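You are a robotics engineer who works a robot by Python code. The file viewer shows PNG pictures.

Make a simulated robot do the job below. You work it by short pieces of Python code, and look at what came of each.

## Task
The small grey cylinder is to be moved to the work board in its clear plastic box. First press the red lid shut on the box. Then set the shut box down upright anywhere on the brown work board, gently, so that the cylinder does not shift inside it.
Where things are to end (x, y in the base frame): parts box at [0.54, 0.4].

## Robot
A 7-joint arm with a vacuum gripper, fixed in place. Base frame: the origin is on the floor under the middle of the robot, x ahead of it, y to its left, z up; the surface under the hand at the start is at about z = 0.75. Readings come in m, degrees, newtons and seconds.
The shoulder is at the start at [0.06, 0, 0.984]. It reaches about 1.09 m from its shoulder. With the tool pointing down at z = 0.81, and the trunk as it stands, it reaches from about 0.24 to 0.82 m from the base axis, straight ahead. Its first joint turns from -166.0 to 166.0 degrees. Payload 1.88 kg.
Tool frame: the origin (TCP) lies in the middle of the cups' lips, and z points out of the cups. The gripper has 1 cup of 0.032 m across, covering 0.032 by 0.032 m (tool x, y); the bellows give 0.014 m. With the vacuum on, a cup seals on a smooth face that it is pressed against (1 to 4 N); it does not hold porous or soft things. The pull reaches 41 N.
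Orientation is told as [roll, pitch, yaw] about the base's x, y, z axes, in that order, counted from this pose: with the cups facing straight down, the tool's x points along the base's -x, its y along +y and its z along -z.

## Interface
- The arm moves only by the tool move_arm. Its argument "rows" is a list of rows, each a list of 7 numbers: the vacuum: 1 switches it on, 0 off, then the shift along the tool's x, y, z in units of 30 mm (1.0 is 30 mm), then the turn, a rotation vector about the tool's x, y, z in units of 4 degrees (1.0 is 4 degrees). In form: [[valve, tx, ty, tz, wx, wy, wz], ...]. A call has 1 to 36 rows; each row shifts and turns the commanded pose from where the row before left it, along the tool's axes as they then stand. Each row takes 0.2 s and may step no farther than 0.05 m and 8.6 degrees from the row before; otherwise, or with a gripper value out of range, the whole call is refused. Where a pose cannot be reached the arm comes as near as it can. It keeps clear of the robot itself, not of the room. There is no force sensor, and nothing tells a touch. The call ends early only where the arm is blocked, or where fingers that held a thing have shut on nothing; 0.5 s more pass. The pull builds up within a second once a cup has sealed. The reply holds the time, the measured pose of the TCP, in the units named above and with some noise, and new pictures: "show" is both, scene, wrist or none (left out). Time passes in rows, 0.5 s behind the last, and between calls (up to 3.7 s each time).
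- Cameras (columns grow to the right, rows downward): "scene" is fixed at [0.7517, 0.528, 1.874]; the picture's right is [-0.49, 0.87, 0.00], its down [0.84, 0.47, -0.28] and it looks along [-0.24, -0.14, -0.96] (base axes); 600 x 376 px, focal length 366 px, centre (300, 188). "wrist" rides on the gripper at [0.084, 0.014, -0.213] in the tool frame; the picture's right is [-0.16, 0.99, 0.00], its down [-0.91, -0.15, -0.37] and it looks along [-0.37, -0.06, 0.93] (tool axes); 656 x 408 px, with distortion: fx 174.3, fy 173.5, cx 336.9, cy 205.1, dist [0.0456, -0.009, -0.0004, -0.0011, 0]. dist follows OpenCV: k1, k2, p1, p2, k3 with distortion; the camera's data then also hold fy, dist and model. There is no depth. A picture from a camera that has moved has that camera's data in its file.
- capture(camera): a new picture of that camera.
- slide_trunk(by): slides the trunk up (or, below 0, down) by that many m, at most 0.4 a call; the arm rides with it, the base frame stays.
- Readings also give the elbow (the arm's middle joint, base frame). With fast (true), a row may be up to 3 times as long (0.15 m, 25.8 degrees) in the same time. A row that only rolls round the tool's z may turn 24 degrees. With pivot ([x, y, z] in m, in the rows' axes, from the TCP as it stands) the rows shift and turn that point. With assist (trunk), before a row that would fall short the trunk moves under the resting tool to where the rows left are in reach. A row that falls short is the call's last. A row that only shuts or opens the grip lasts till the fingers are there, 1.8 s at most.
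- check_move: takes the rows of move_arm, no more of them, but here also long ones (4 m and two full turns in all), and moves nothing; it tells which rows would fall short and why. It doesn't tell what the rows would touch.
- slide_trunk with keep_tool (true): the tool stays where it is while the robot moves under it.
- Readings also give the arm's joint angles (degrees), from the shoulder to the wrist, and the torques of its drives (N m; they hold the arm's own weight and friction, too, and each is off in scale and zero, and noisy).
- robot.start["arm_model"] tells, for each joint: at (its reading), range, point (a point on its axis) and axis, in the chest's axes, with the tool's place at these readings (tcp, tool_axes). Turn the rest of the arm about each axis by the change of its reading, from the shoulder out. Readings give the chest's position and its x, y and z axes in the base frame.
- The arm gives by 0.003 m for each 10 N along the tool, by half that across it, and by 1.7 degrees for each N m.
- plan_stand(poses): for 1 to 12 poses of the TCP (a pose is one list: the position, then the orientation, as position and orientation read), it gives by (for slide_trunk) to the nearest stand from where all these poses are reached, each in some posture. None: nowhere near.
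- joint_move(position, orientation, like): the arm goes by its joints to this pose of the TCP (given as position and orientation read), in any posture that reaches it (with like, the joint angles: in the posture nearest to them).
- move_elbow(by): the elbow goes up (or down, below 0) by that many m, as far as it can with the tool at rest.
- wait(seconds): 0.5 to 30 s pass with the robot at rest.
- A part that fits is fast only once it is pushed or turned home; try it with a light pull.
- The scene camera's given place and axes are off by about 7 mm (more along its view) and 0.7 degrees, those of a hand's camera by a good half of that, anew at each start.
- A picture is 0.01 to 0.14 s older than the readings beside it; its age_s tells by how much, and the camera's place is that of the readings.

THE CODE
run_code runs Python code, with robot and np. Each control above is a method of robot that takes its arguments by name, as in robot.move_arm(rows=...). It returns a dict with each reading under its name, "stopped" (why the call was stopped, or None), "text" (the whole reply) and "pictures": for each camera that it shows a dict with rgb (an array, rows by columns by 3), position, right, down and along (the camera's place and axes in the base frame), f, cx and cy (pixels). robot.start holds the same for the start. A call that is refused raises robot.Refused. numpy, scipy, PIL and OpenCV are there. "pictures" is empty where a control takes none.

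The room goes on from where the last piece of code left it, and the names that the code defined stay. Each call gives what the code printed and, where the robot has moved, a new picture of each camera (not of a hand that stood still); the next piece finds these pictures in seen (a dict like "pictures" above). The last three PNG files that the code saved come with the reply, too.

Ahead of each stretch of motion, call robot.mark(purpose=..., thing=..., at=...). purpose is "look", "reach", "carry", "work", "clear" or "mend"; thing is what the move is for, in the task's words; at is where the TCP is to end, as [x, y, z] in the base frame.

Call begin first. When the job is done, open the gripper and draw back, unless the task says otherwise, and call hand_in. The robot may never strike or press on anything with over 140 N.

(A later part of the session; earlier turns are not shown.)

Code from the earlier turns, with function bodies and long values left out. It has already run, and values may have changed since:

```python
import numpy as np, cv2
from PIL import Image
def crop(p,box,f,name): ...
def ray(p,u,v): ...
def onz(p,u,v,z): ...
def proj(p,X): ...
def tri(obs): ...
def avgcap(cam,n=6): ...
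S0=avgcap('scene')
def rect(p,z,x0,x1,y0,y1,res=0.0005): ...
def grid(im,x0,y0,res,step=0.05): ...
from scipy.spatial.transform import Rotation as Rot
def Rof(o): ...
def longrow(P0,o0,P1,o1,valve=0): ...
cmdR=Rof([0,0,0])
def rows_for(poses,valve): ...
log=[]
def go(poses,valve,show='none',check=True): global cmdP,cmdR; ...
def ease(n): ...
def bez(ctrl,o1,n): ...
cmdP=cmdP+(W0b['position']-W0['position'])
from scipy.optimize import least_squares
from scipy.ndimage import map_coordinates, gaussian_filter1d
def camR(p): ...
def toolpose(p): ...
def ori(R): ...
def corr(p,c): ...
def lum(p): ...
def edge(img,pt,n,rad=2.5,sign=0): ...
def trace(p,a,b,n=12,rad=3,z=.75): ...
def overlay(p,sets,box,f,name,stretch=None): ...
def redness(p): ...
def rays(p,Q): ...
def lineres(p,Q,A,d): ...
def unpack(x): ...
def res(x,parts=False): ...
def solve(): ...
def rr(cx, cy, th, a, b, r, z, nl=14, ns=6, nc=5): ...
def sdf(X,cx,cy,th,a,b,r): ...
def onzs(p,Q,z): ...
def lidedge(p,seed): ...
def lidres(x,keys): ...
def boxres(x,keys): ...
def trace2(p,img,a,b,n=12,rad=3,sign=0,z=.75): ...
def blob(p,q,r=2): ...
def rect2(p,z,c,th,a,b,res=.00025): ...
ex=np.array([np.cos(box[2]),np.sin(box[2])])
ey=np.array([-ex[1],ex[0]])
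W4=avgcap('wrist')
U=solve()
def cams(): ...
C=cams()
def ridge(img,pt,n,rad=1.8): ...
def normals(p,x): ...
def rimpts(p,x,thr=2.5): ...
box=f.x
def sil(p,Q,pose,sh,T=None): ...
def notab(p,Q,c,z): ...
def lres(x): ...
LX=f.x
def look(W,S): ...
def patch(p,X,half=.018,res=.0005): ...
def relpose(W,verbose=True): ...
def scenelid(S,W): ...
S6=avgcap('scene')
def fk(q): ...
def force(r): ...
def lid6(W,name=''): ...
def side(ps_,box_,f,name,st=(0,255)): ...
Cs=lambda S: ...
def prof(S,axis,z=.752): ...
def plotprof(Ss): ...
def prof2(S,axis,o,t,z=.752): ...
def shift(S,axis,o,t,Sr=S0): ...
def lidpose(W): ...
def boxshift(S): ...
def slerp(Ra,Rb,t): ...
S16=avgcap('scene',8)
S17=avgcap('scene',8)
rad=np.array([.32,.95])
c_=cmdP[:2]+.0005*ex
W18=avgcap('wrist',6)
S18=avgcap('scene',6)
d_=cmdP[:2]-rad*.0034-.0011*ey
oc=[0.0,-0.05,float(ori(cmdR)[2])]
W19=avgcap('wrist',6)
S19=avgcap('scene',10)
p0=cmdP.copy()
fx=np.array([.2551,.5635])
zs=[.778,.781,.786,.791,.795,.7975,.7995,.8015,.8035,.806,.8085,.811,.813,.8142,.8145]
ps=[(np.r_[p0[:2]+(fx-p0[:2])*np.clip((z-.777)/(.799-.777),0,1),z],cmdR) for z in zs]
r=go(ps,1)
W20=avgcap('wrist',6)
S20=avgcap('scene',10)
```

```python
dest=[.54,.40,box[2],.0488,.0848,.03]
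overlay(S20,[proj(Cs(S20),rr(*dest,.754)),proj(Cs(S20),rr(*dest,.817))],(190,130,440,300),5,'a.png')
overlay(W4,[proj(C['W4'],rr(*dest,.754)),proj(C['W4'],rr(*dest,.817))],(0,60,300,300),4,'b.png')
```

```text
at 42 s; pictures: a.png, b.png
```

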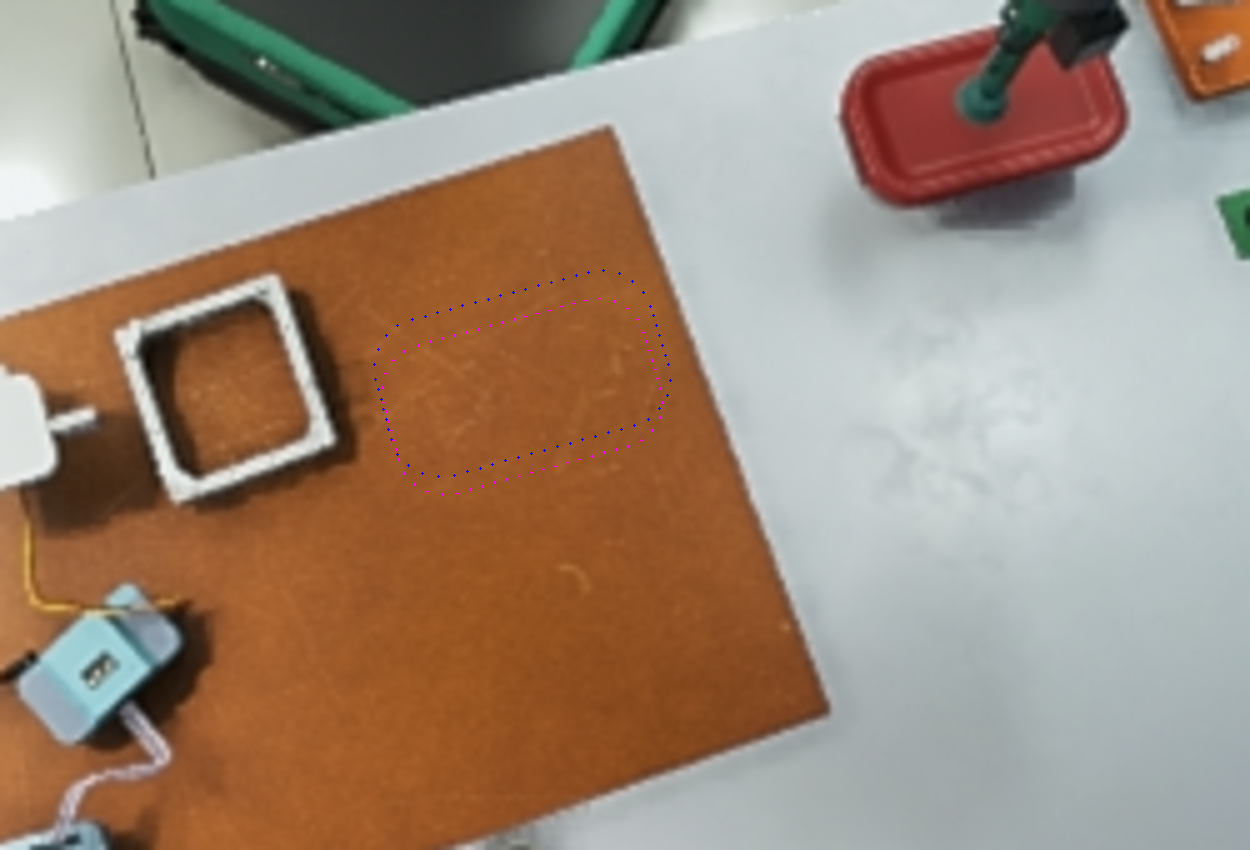

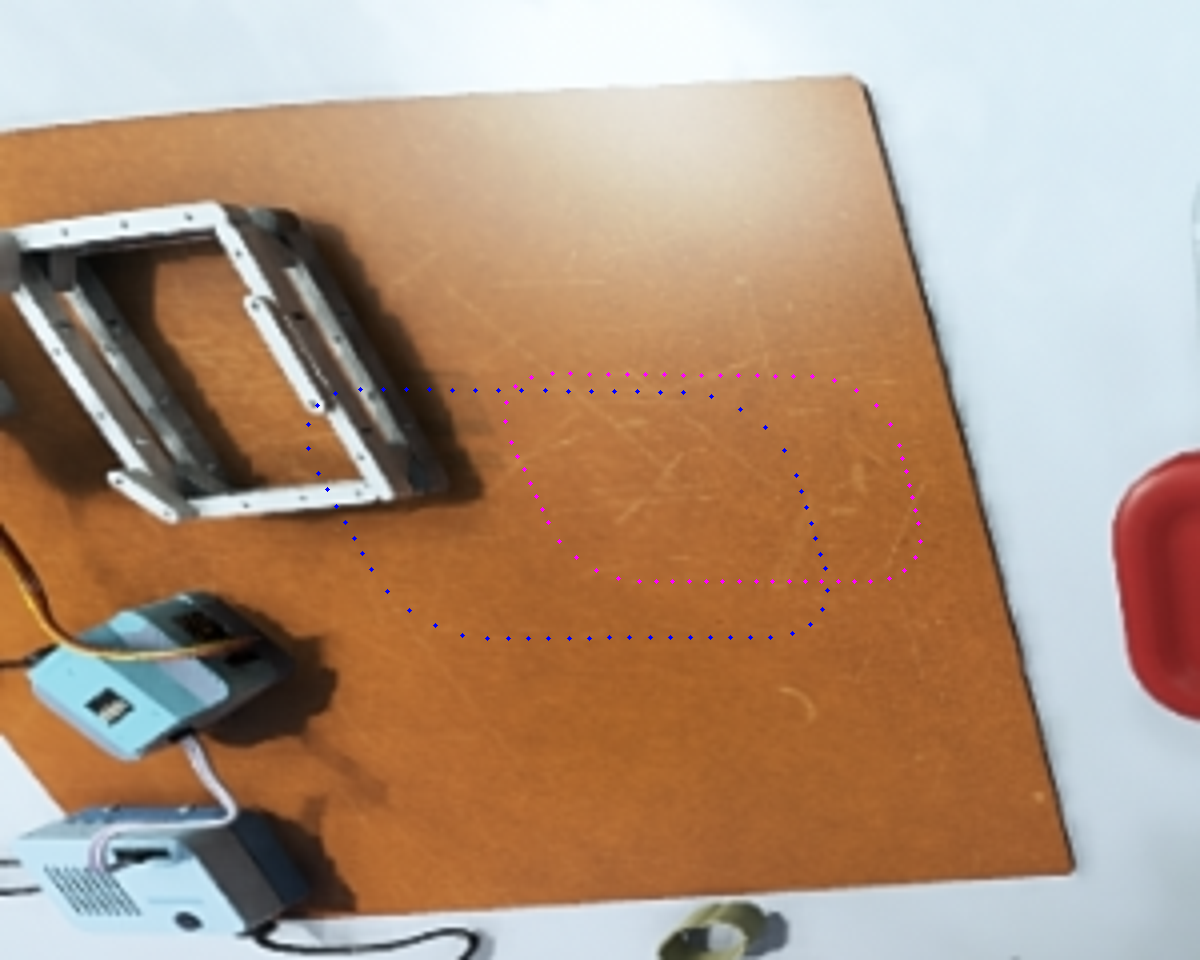

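```python
robot.mark(purpose='carry',thing='parts box',at=[0.538,0.397,0.809])
T_=np.array([.5385,.3978]); p0=cmdP.copy(); n=24
Rt_=Rot.from_rotvec(np.r_[.8*ex-.3*ey,0],degrees=True).as_matrix()@cmdR
mj=lambda t:(lambda t:10*t**3-15*t**4+6*t**5)(np.clip(t,0,1))
ps=[]
for t in np.arange(1,n+1)/n:
    z=p0[2]+(.842-p0[2])*mj(t/.4)+(.819-.842)*mj((t-.55)/.45)
    ps.append((np.r_[p0[:2]+(T_-p0[:2])*mj(t),z],slerp(cmdR,Rt_,mj(t))))
r=go(ps,1)
W21=avgcap('wrist',6); S21=avgcap('scene',6)
lid6(W21); e=lidpose(W21)
overlay(S21,[proj(Cs(S21),rr(*dest,.827))],(225,160,345,250),10,'a.png')
```

```text
cmd [0.5385 0.3978 0.819 ] stopped None
time: 47.1
position: [0.5376, 0.3968, 0.8185]
orientation: [0.8, -0.5, 54.1]
joint angles: [-39.2, 35.7, 16.9, 76.4, -14.8, 59.4, -31.6]
joint torques: [0.57, -0.38, 2.39, 4.25, -0.15, -0.14, 0.05]
elbow: [0.2899, 0.1868, 1.3332]
joints allow a turn about the tool's z of: [200.0, -140.0]
trunk travel left (down, up): [-0.527, 0.063]
chest position: [-0.0006, 0.0004, 1.0829]
chest axes: [[1.0, 0.0, 0.0005], [0.0, 1.0, -0.0004], [-0.0005, 0.0004, 1.0]]
 tcp [0.538  0.3971 0.8192] lid [0.5394 0.4012 0.8258] dz 0.0066 rot [ 0.07 -1.97 -0.43] rms 0.62
tcp [0.5361 0.3982 0.8195] lid [0.5375 0.4023 0.8261] dz 0.0066 | err local top [  85.18 -314.15] bottom [  85.64 -314.63] | tilt ex,ey,z [-1.37 -1.33 -0.59]
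at 47 s; pictures: scene, wrist, a.png
```

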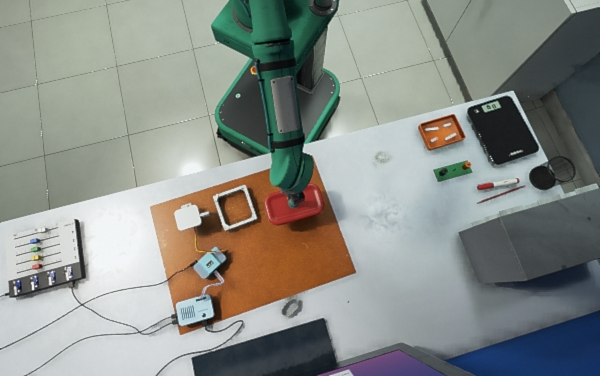

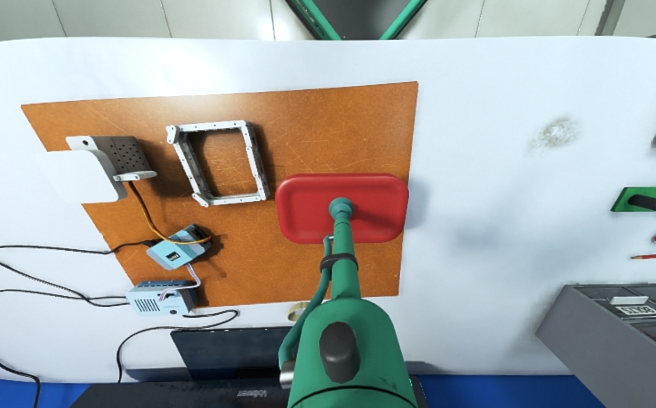

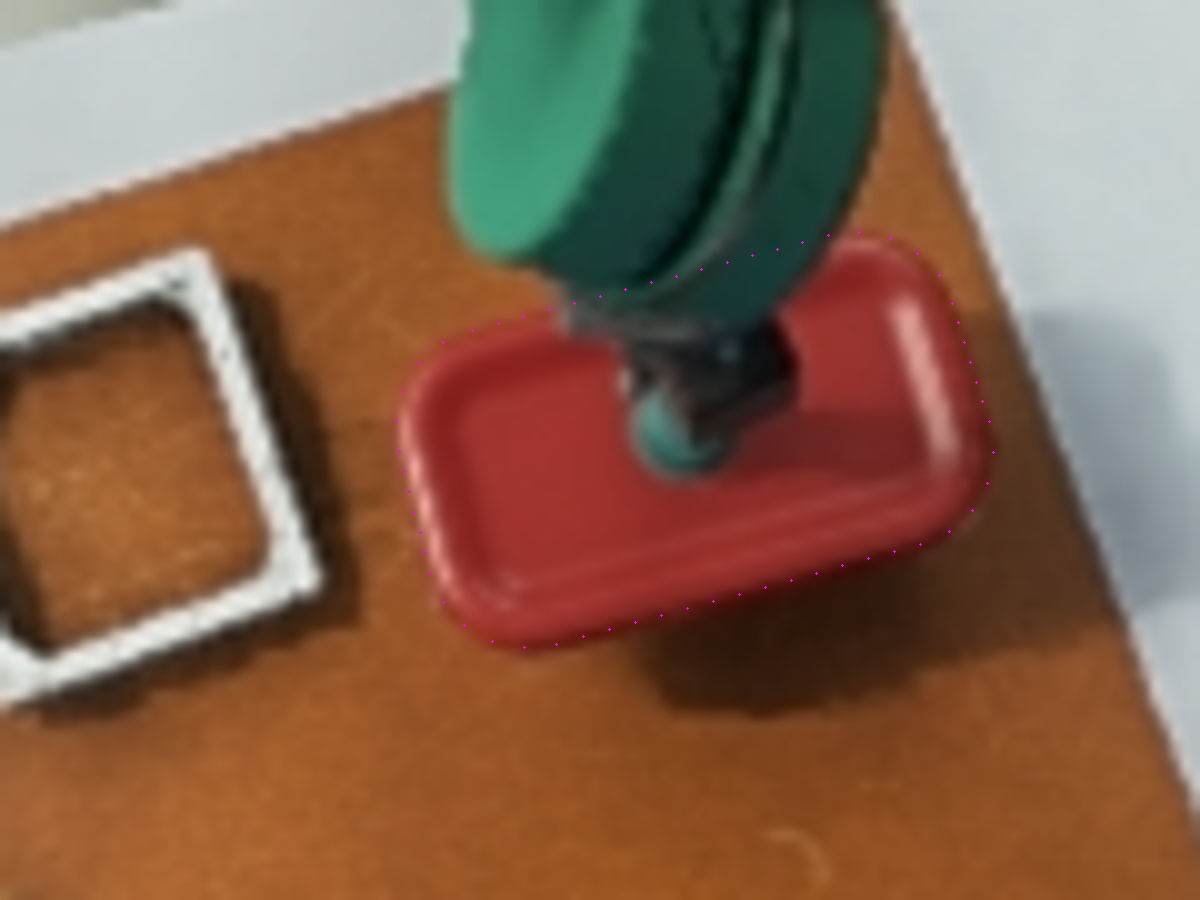

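```python
def lidfit2(W,dz0=.007):
    P,R=toolpose(W); Cw=corr(W,U['cw']); img=W['rgbf'][...,1]
    a=W['rgbf']; m=((a[...,0]-a[...,1]>45)&(a[...,1]-a[...,2]<20)).astype(np.uint8); m[:160]=0; m[255:]=0; m[:,:265]=0; m[:,420:]=0
    n,lab=cv2.connectedComponents(m); m=(lab==lab[205,310]).astype(np.uint8)
    ct=max(cv2.findContours(m,cv2.RETR_EXTERNAL,cv2.CHAIN_APPROX_NONE)[0],key=len)[:,0].astype(float)+.5
    sm=gaussian_filter1d(ct,2,axis=0,mode='wrap'); tg=np.roll(sm,-1,0)-np.roll(sm,1,0); tg/=np.linalg.norm(tg,axis=1)[:,None]; q=[]
    for p_,t in zip(sm[::2],tg[::2]):
        nn=np.array([-t[1],t[0]]); e_,g_=edge(img,p_+nn*.7,nn,1.8,1)
        if g_>12: q.append(e_)
    q=np.array(q); q=q[~((q[:,0]>319)&(q[:,0]<358)&(q[:,1]>190))]
    f=least_squares(lambda y:sil(Cw,q,[0,0,np.radians(45)],LX[6:],(P+y[:3],Rot.from_rotvec(y[3:]).as_matrix())),np.r_[.002,.004,dz0,0,0,0],loss='soft_l1',f_scale=.4,x_scale='jac'); y=f.x
    print('tcp',P,'lid',P+y[:3],'dz %.4f'%y[2],'tilt ex,ey,z',np.degrees([y[3:5]@ex,y[3:5]@ey,y[5]]).round(2),'rms %.2f'%np.std(f.fun),len(q)); return q
q=lidfit2(W20); q=lidfit2(W21); overlay(W21,[q],(265,155,425,255),8,'a.png')
```

```text
tcp [0.2533 0.5631 0.8157] lid [0.2555 0.5663 0.8273] dz 0.0116 tilt ex,ey,z [-0.99  0.88 -0.21] rms 0.18 155
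tcp [0.538  0.3971 0.8192] lid [0.5399 0.4005 0.8269] dz 0.0077 tilt ex,ey,z [-0.87 -0.16 -0.21] rms 0.35 134
at 47 s; pictures: a.png
```

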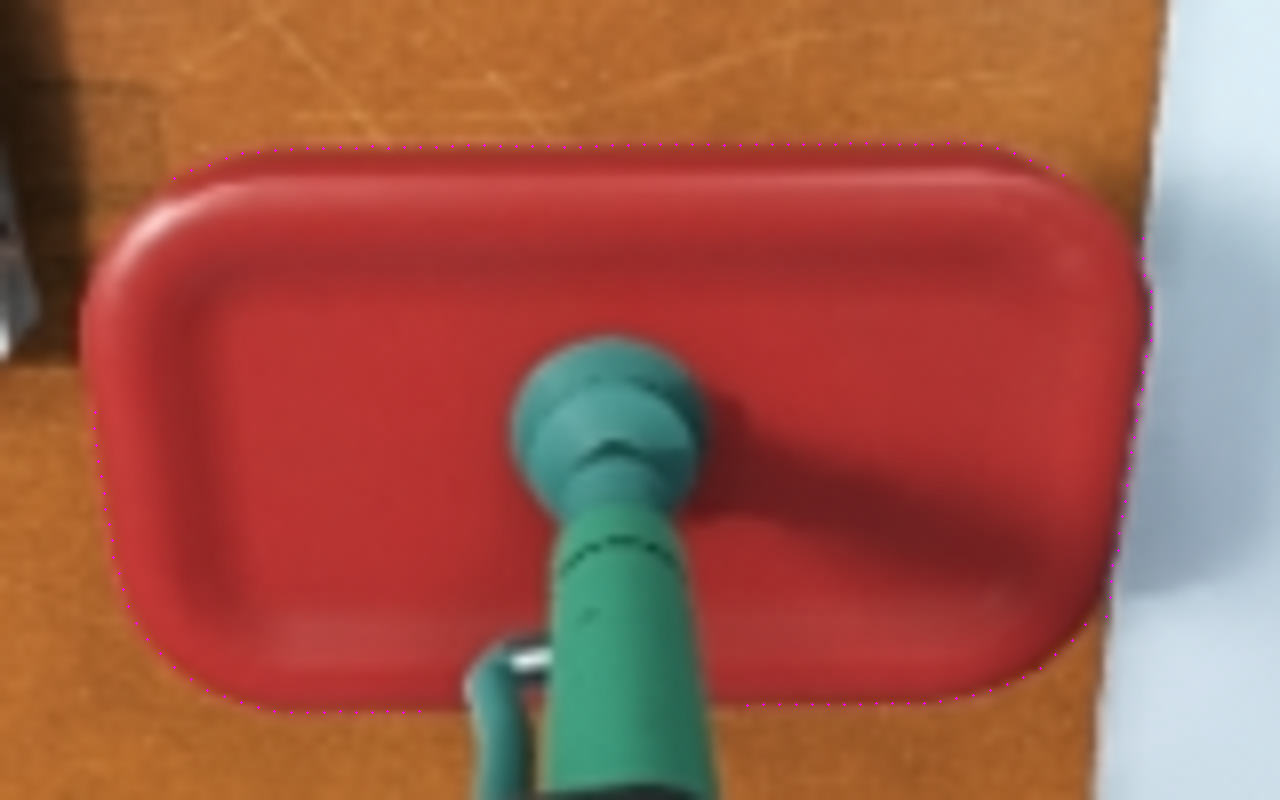

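```python
ref=log[-1][2]
Rt_=Rot.from_rotvec(np.r_[.4*ex,0],degrees=True).as_matrix()@cmdR
zs=[.8183,.8168,.815,.8133,.8119,.8107,.8097,.8088,.808,.8073,.8068]
ps=[(np.r_[cmdP[:2],z],slerp(cmdR,Rt_,min(1,(i+1)/4))) for i,z in enumerate(zs)]
r=go(ps,1); force(r)
W22=avgcap('wrist',6); q=lidfit2(W22)
```

```text
cmd [0.5385 0.3978 0.8068] stopped None
time: 49.4
position: [0.5382, 0.3977, 0.8106]
orientation: [1.2, -0.8, 54.2]
joint angles: [-39.0, 36.2, 17.3, 76.2, -13.9, 58.4, -31.9]
joint torques: [1.19, 4.23, 5.03, 5.33, -0.45, -0.48, -0.02]
elbow: [0.2901, 0.1906, 1.3309]
joints allow a turn about the tool's z of: [200.0, -140.0]
trunk travel left (down, up): [-0.527, 0.063]
chest position: [-0.0009, 0.0003, 1.083]
chest axes: [[1.0, 0.0, 0.0008], [0.0, 1.0, -0.0002], [-0.0008, 0.0002, 1.0]]
force on tool [-1.7 -0.1  6.2] moment [ 0.04 -0.08 -0.06] fk [0.5374 0.3962 0.8103]
tcp [0.5376 0.3963 0.8095] lid [0.5393 0.3997 0.8166] dz 0.0071 tilt ex,ey,z [-0.21  0.51 -0.38] rms 0.48 133
at 49 s; pictures: scene, wrist
```

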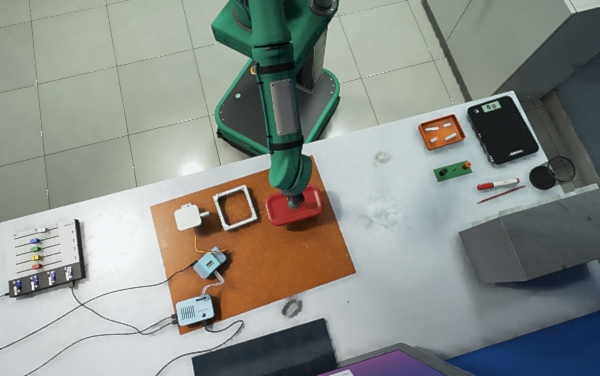

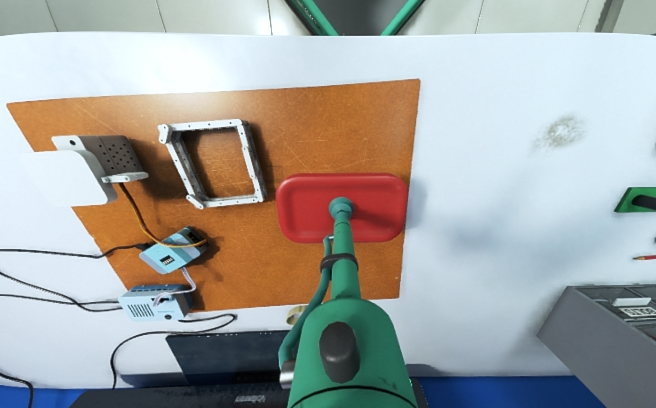

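```python
robot.mark(purpose='clear',thing='parts box',at=[0.47,0.33,0.93])
r=go([(cmdP.copy(),cmdR)]*2,0); x=force(r)
if x[2]<-25:
    p0=cmdP.copy(); E=np.array([.47,.33,.93]); n=14; ps=[]; Rn=Rof([0,0,54.1])
    for t in np.arange(1,n+1)/n:
        ps.append((np.r_[p0[:2]+(E[:2]-p0[:2])*mj((t-.35)/.65),p0[2]+(E[2]-p0[2])*mj(t)],slerp(cmdR,Rn,mj((t-.35)/.65))))
    r=go(ps,0)
    W23=avgcap('wrist',8); S23=avgcap('scene',8); Cw=corr(W23,U['cw'])
    d2=[.5395,.3999]+dest[2:]
    overlay(W23,[proj(Cw,rr(*d2,.8066)),proj(Cw,rr(*d2,.8185))],(285,175,405,255),11,'a.png')
    overlay(S23,[proj(Cs(S23),rr(*d2,.8166))],(225,150,365,280),8,'b.png')
    dd=np.abs(S23['rgbf']/S23['rgbf'][250:,:150].mean()-S0['rgbf']/S0['rgbf'][250:,:150].mean()).max(2)
    Image.fromarray(np.clip(dd*700,0,255).astype(np.uint8)).resize((1200,752)).save('c.png')
```

```text
cmd [0.5385 0.3978 0.8068] stopped None
time: 50.4
position: [0.5399, 0.3973, 0.8072]
orientation: [1.1, -0.8, 54.2]
joint angles: [-39.1, 36.1, 17.4, 76.3, -13.8, 58.0, -31.7]
joint torques: [-0.2, -23.13, -16.73, -8.18, 0.28, -0.17, -0.02]
elbow: [0.2901, 0.1906, 1.3309]
joints allow a turn about the tool's z of: [200.0, -140.0]
trunk travel left (down, up): [-0.527, 0.063]
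chest position: [0.0002, 0.0011, 1.0831]
chest axes: [[1.0, -0.0001, -0.0004], [0.0001, 1.0, -0.0009], [0.0004, 0.0009, 1.0]]
force on tool [  0.3  -1.2 -37.5] moment [ 0.03 -0.04 -0.06] fk [0.5383 0.3981 0.81  ]
cmd [0.47 0.33 0.93] stopped None
time: 54.0
position: [0.4689, 0.3289, 0.9299]
orientation: [0.0, 0.3, 54.2]
joint angles: [-38.9, 14.6, 17.1, 93.1, -17.6, 64.7, -32.9]
joint torques: [-0.19, -19.16, -16.32, -9.12, -0.04, -0.16, 0.05]
elbow: [0.2033, 0.1171, 1.4251]
joints allow a turn about the tool's z of: [200.0, -140.0]
trunk travel left (down, up): [-0.527, 0.063]
chest position: [-0.0, 0.0011, 1.0831]
chest axes: [[1.0, 0.0, -0.0003], [0.0, 1.0, -0.0009], [0.0003, 0.0009, 1.0]]
at 54 s; pictures: scene, wrist, a.png, b.png, c.png
```

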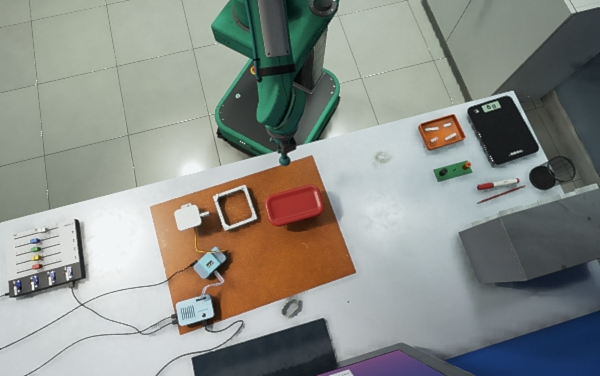

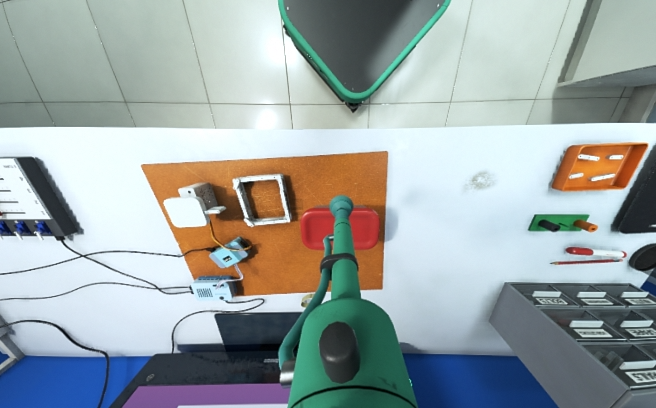

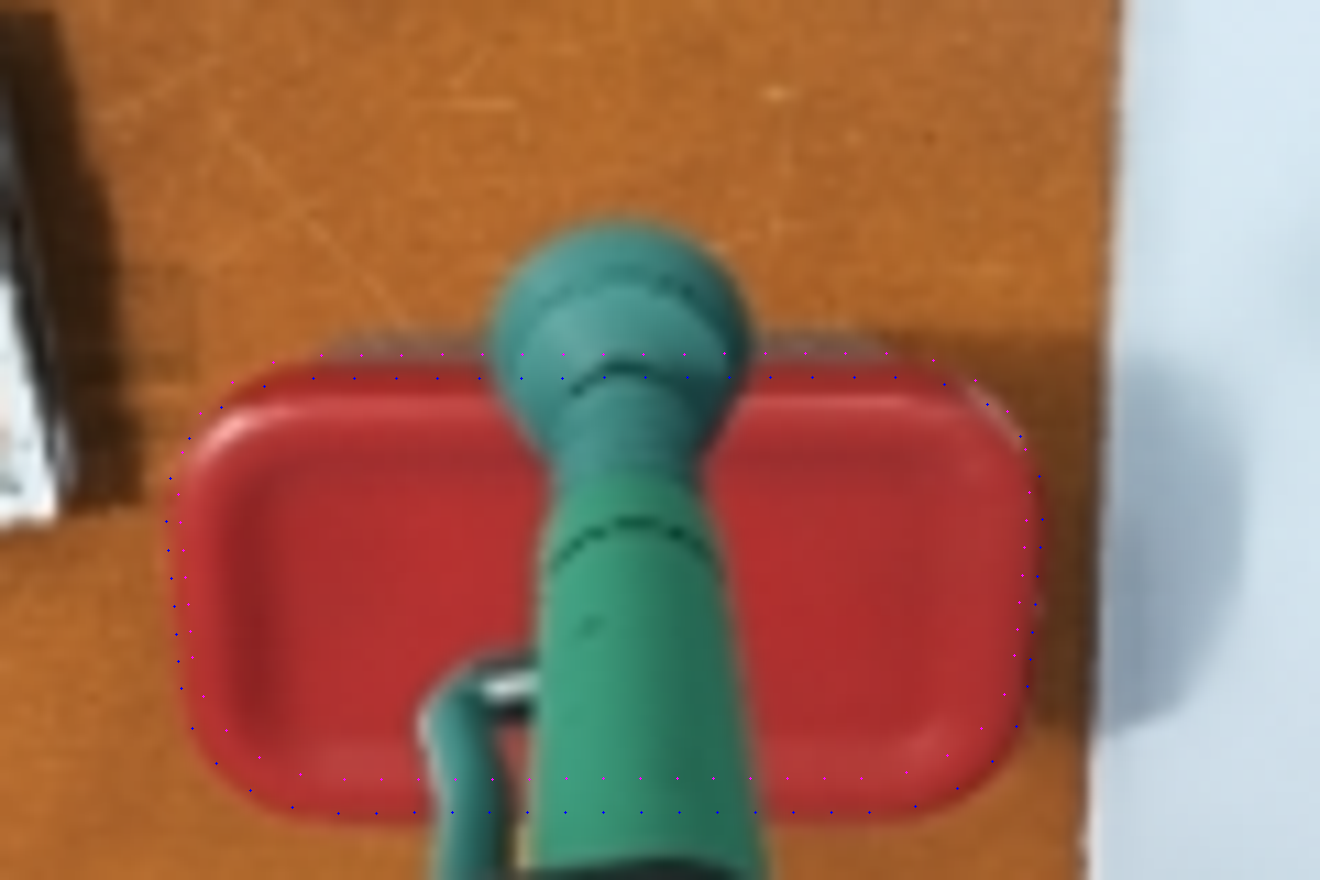

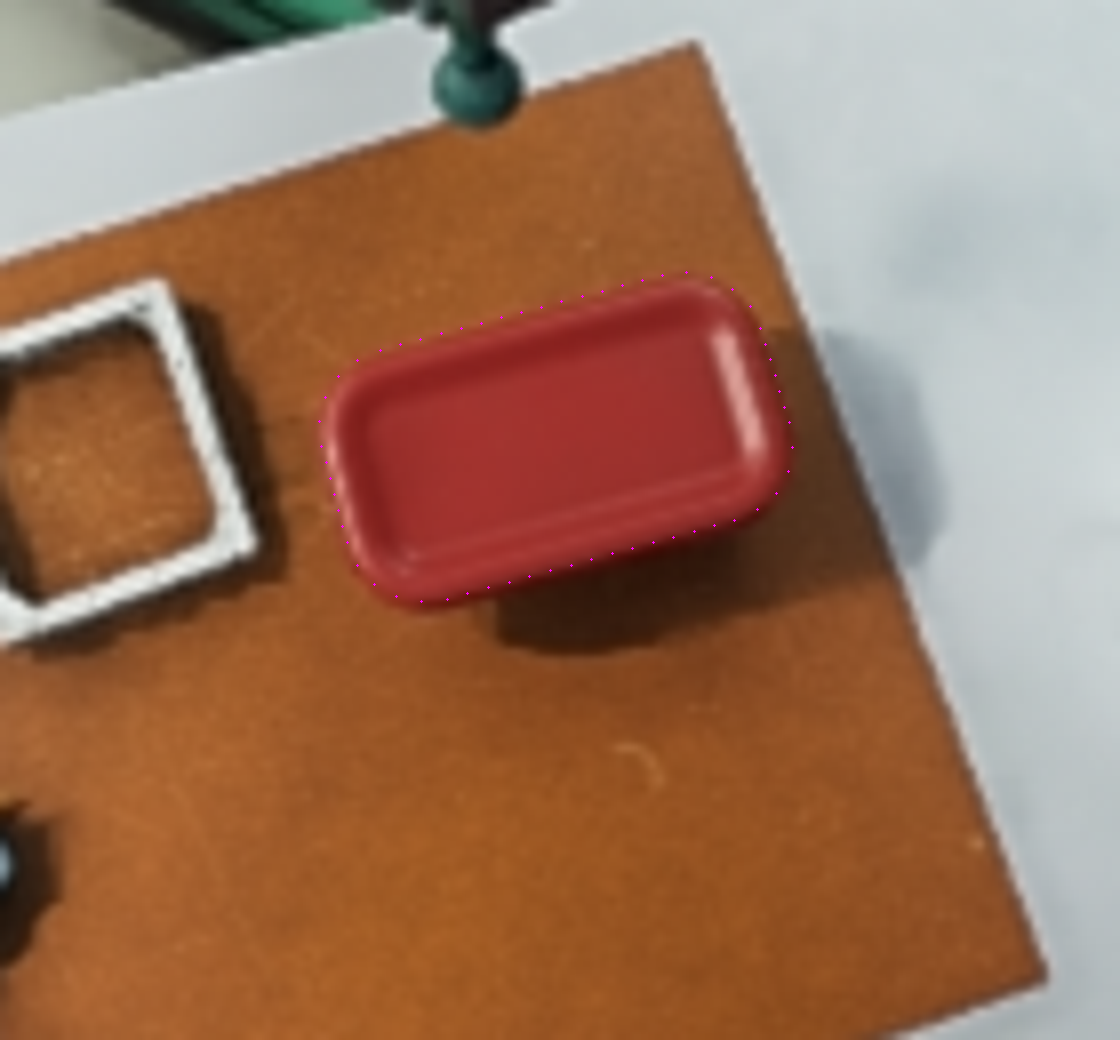

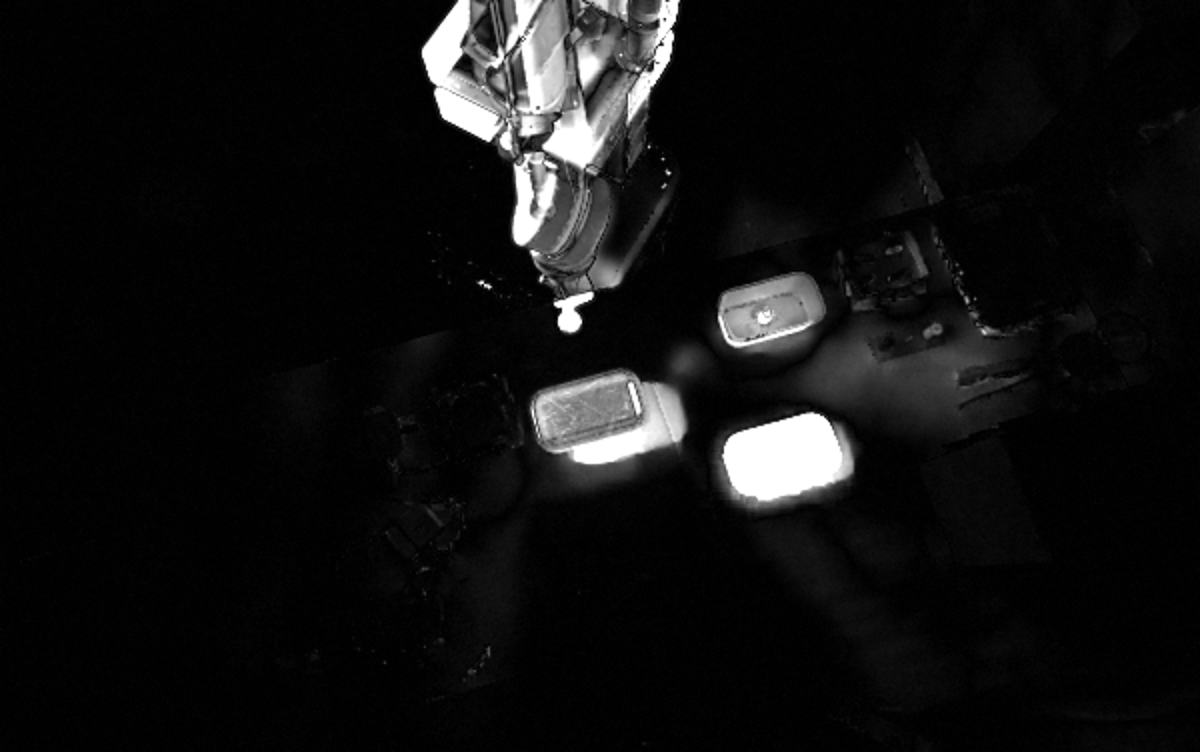

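Request:
hand_in()

```text
Handed in.
```

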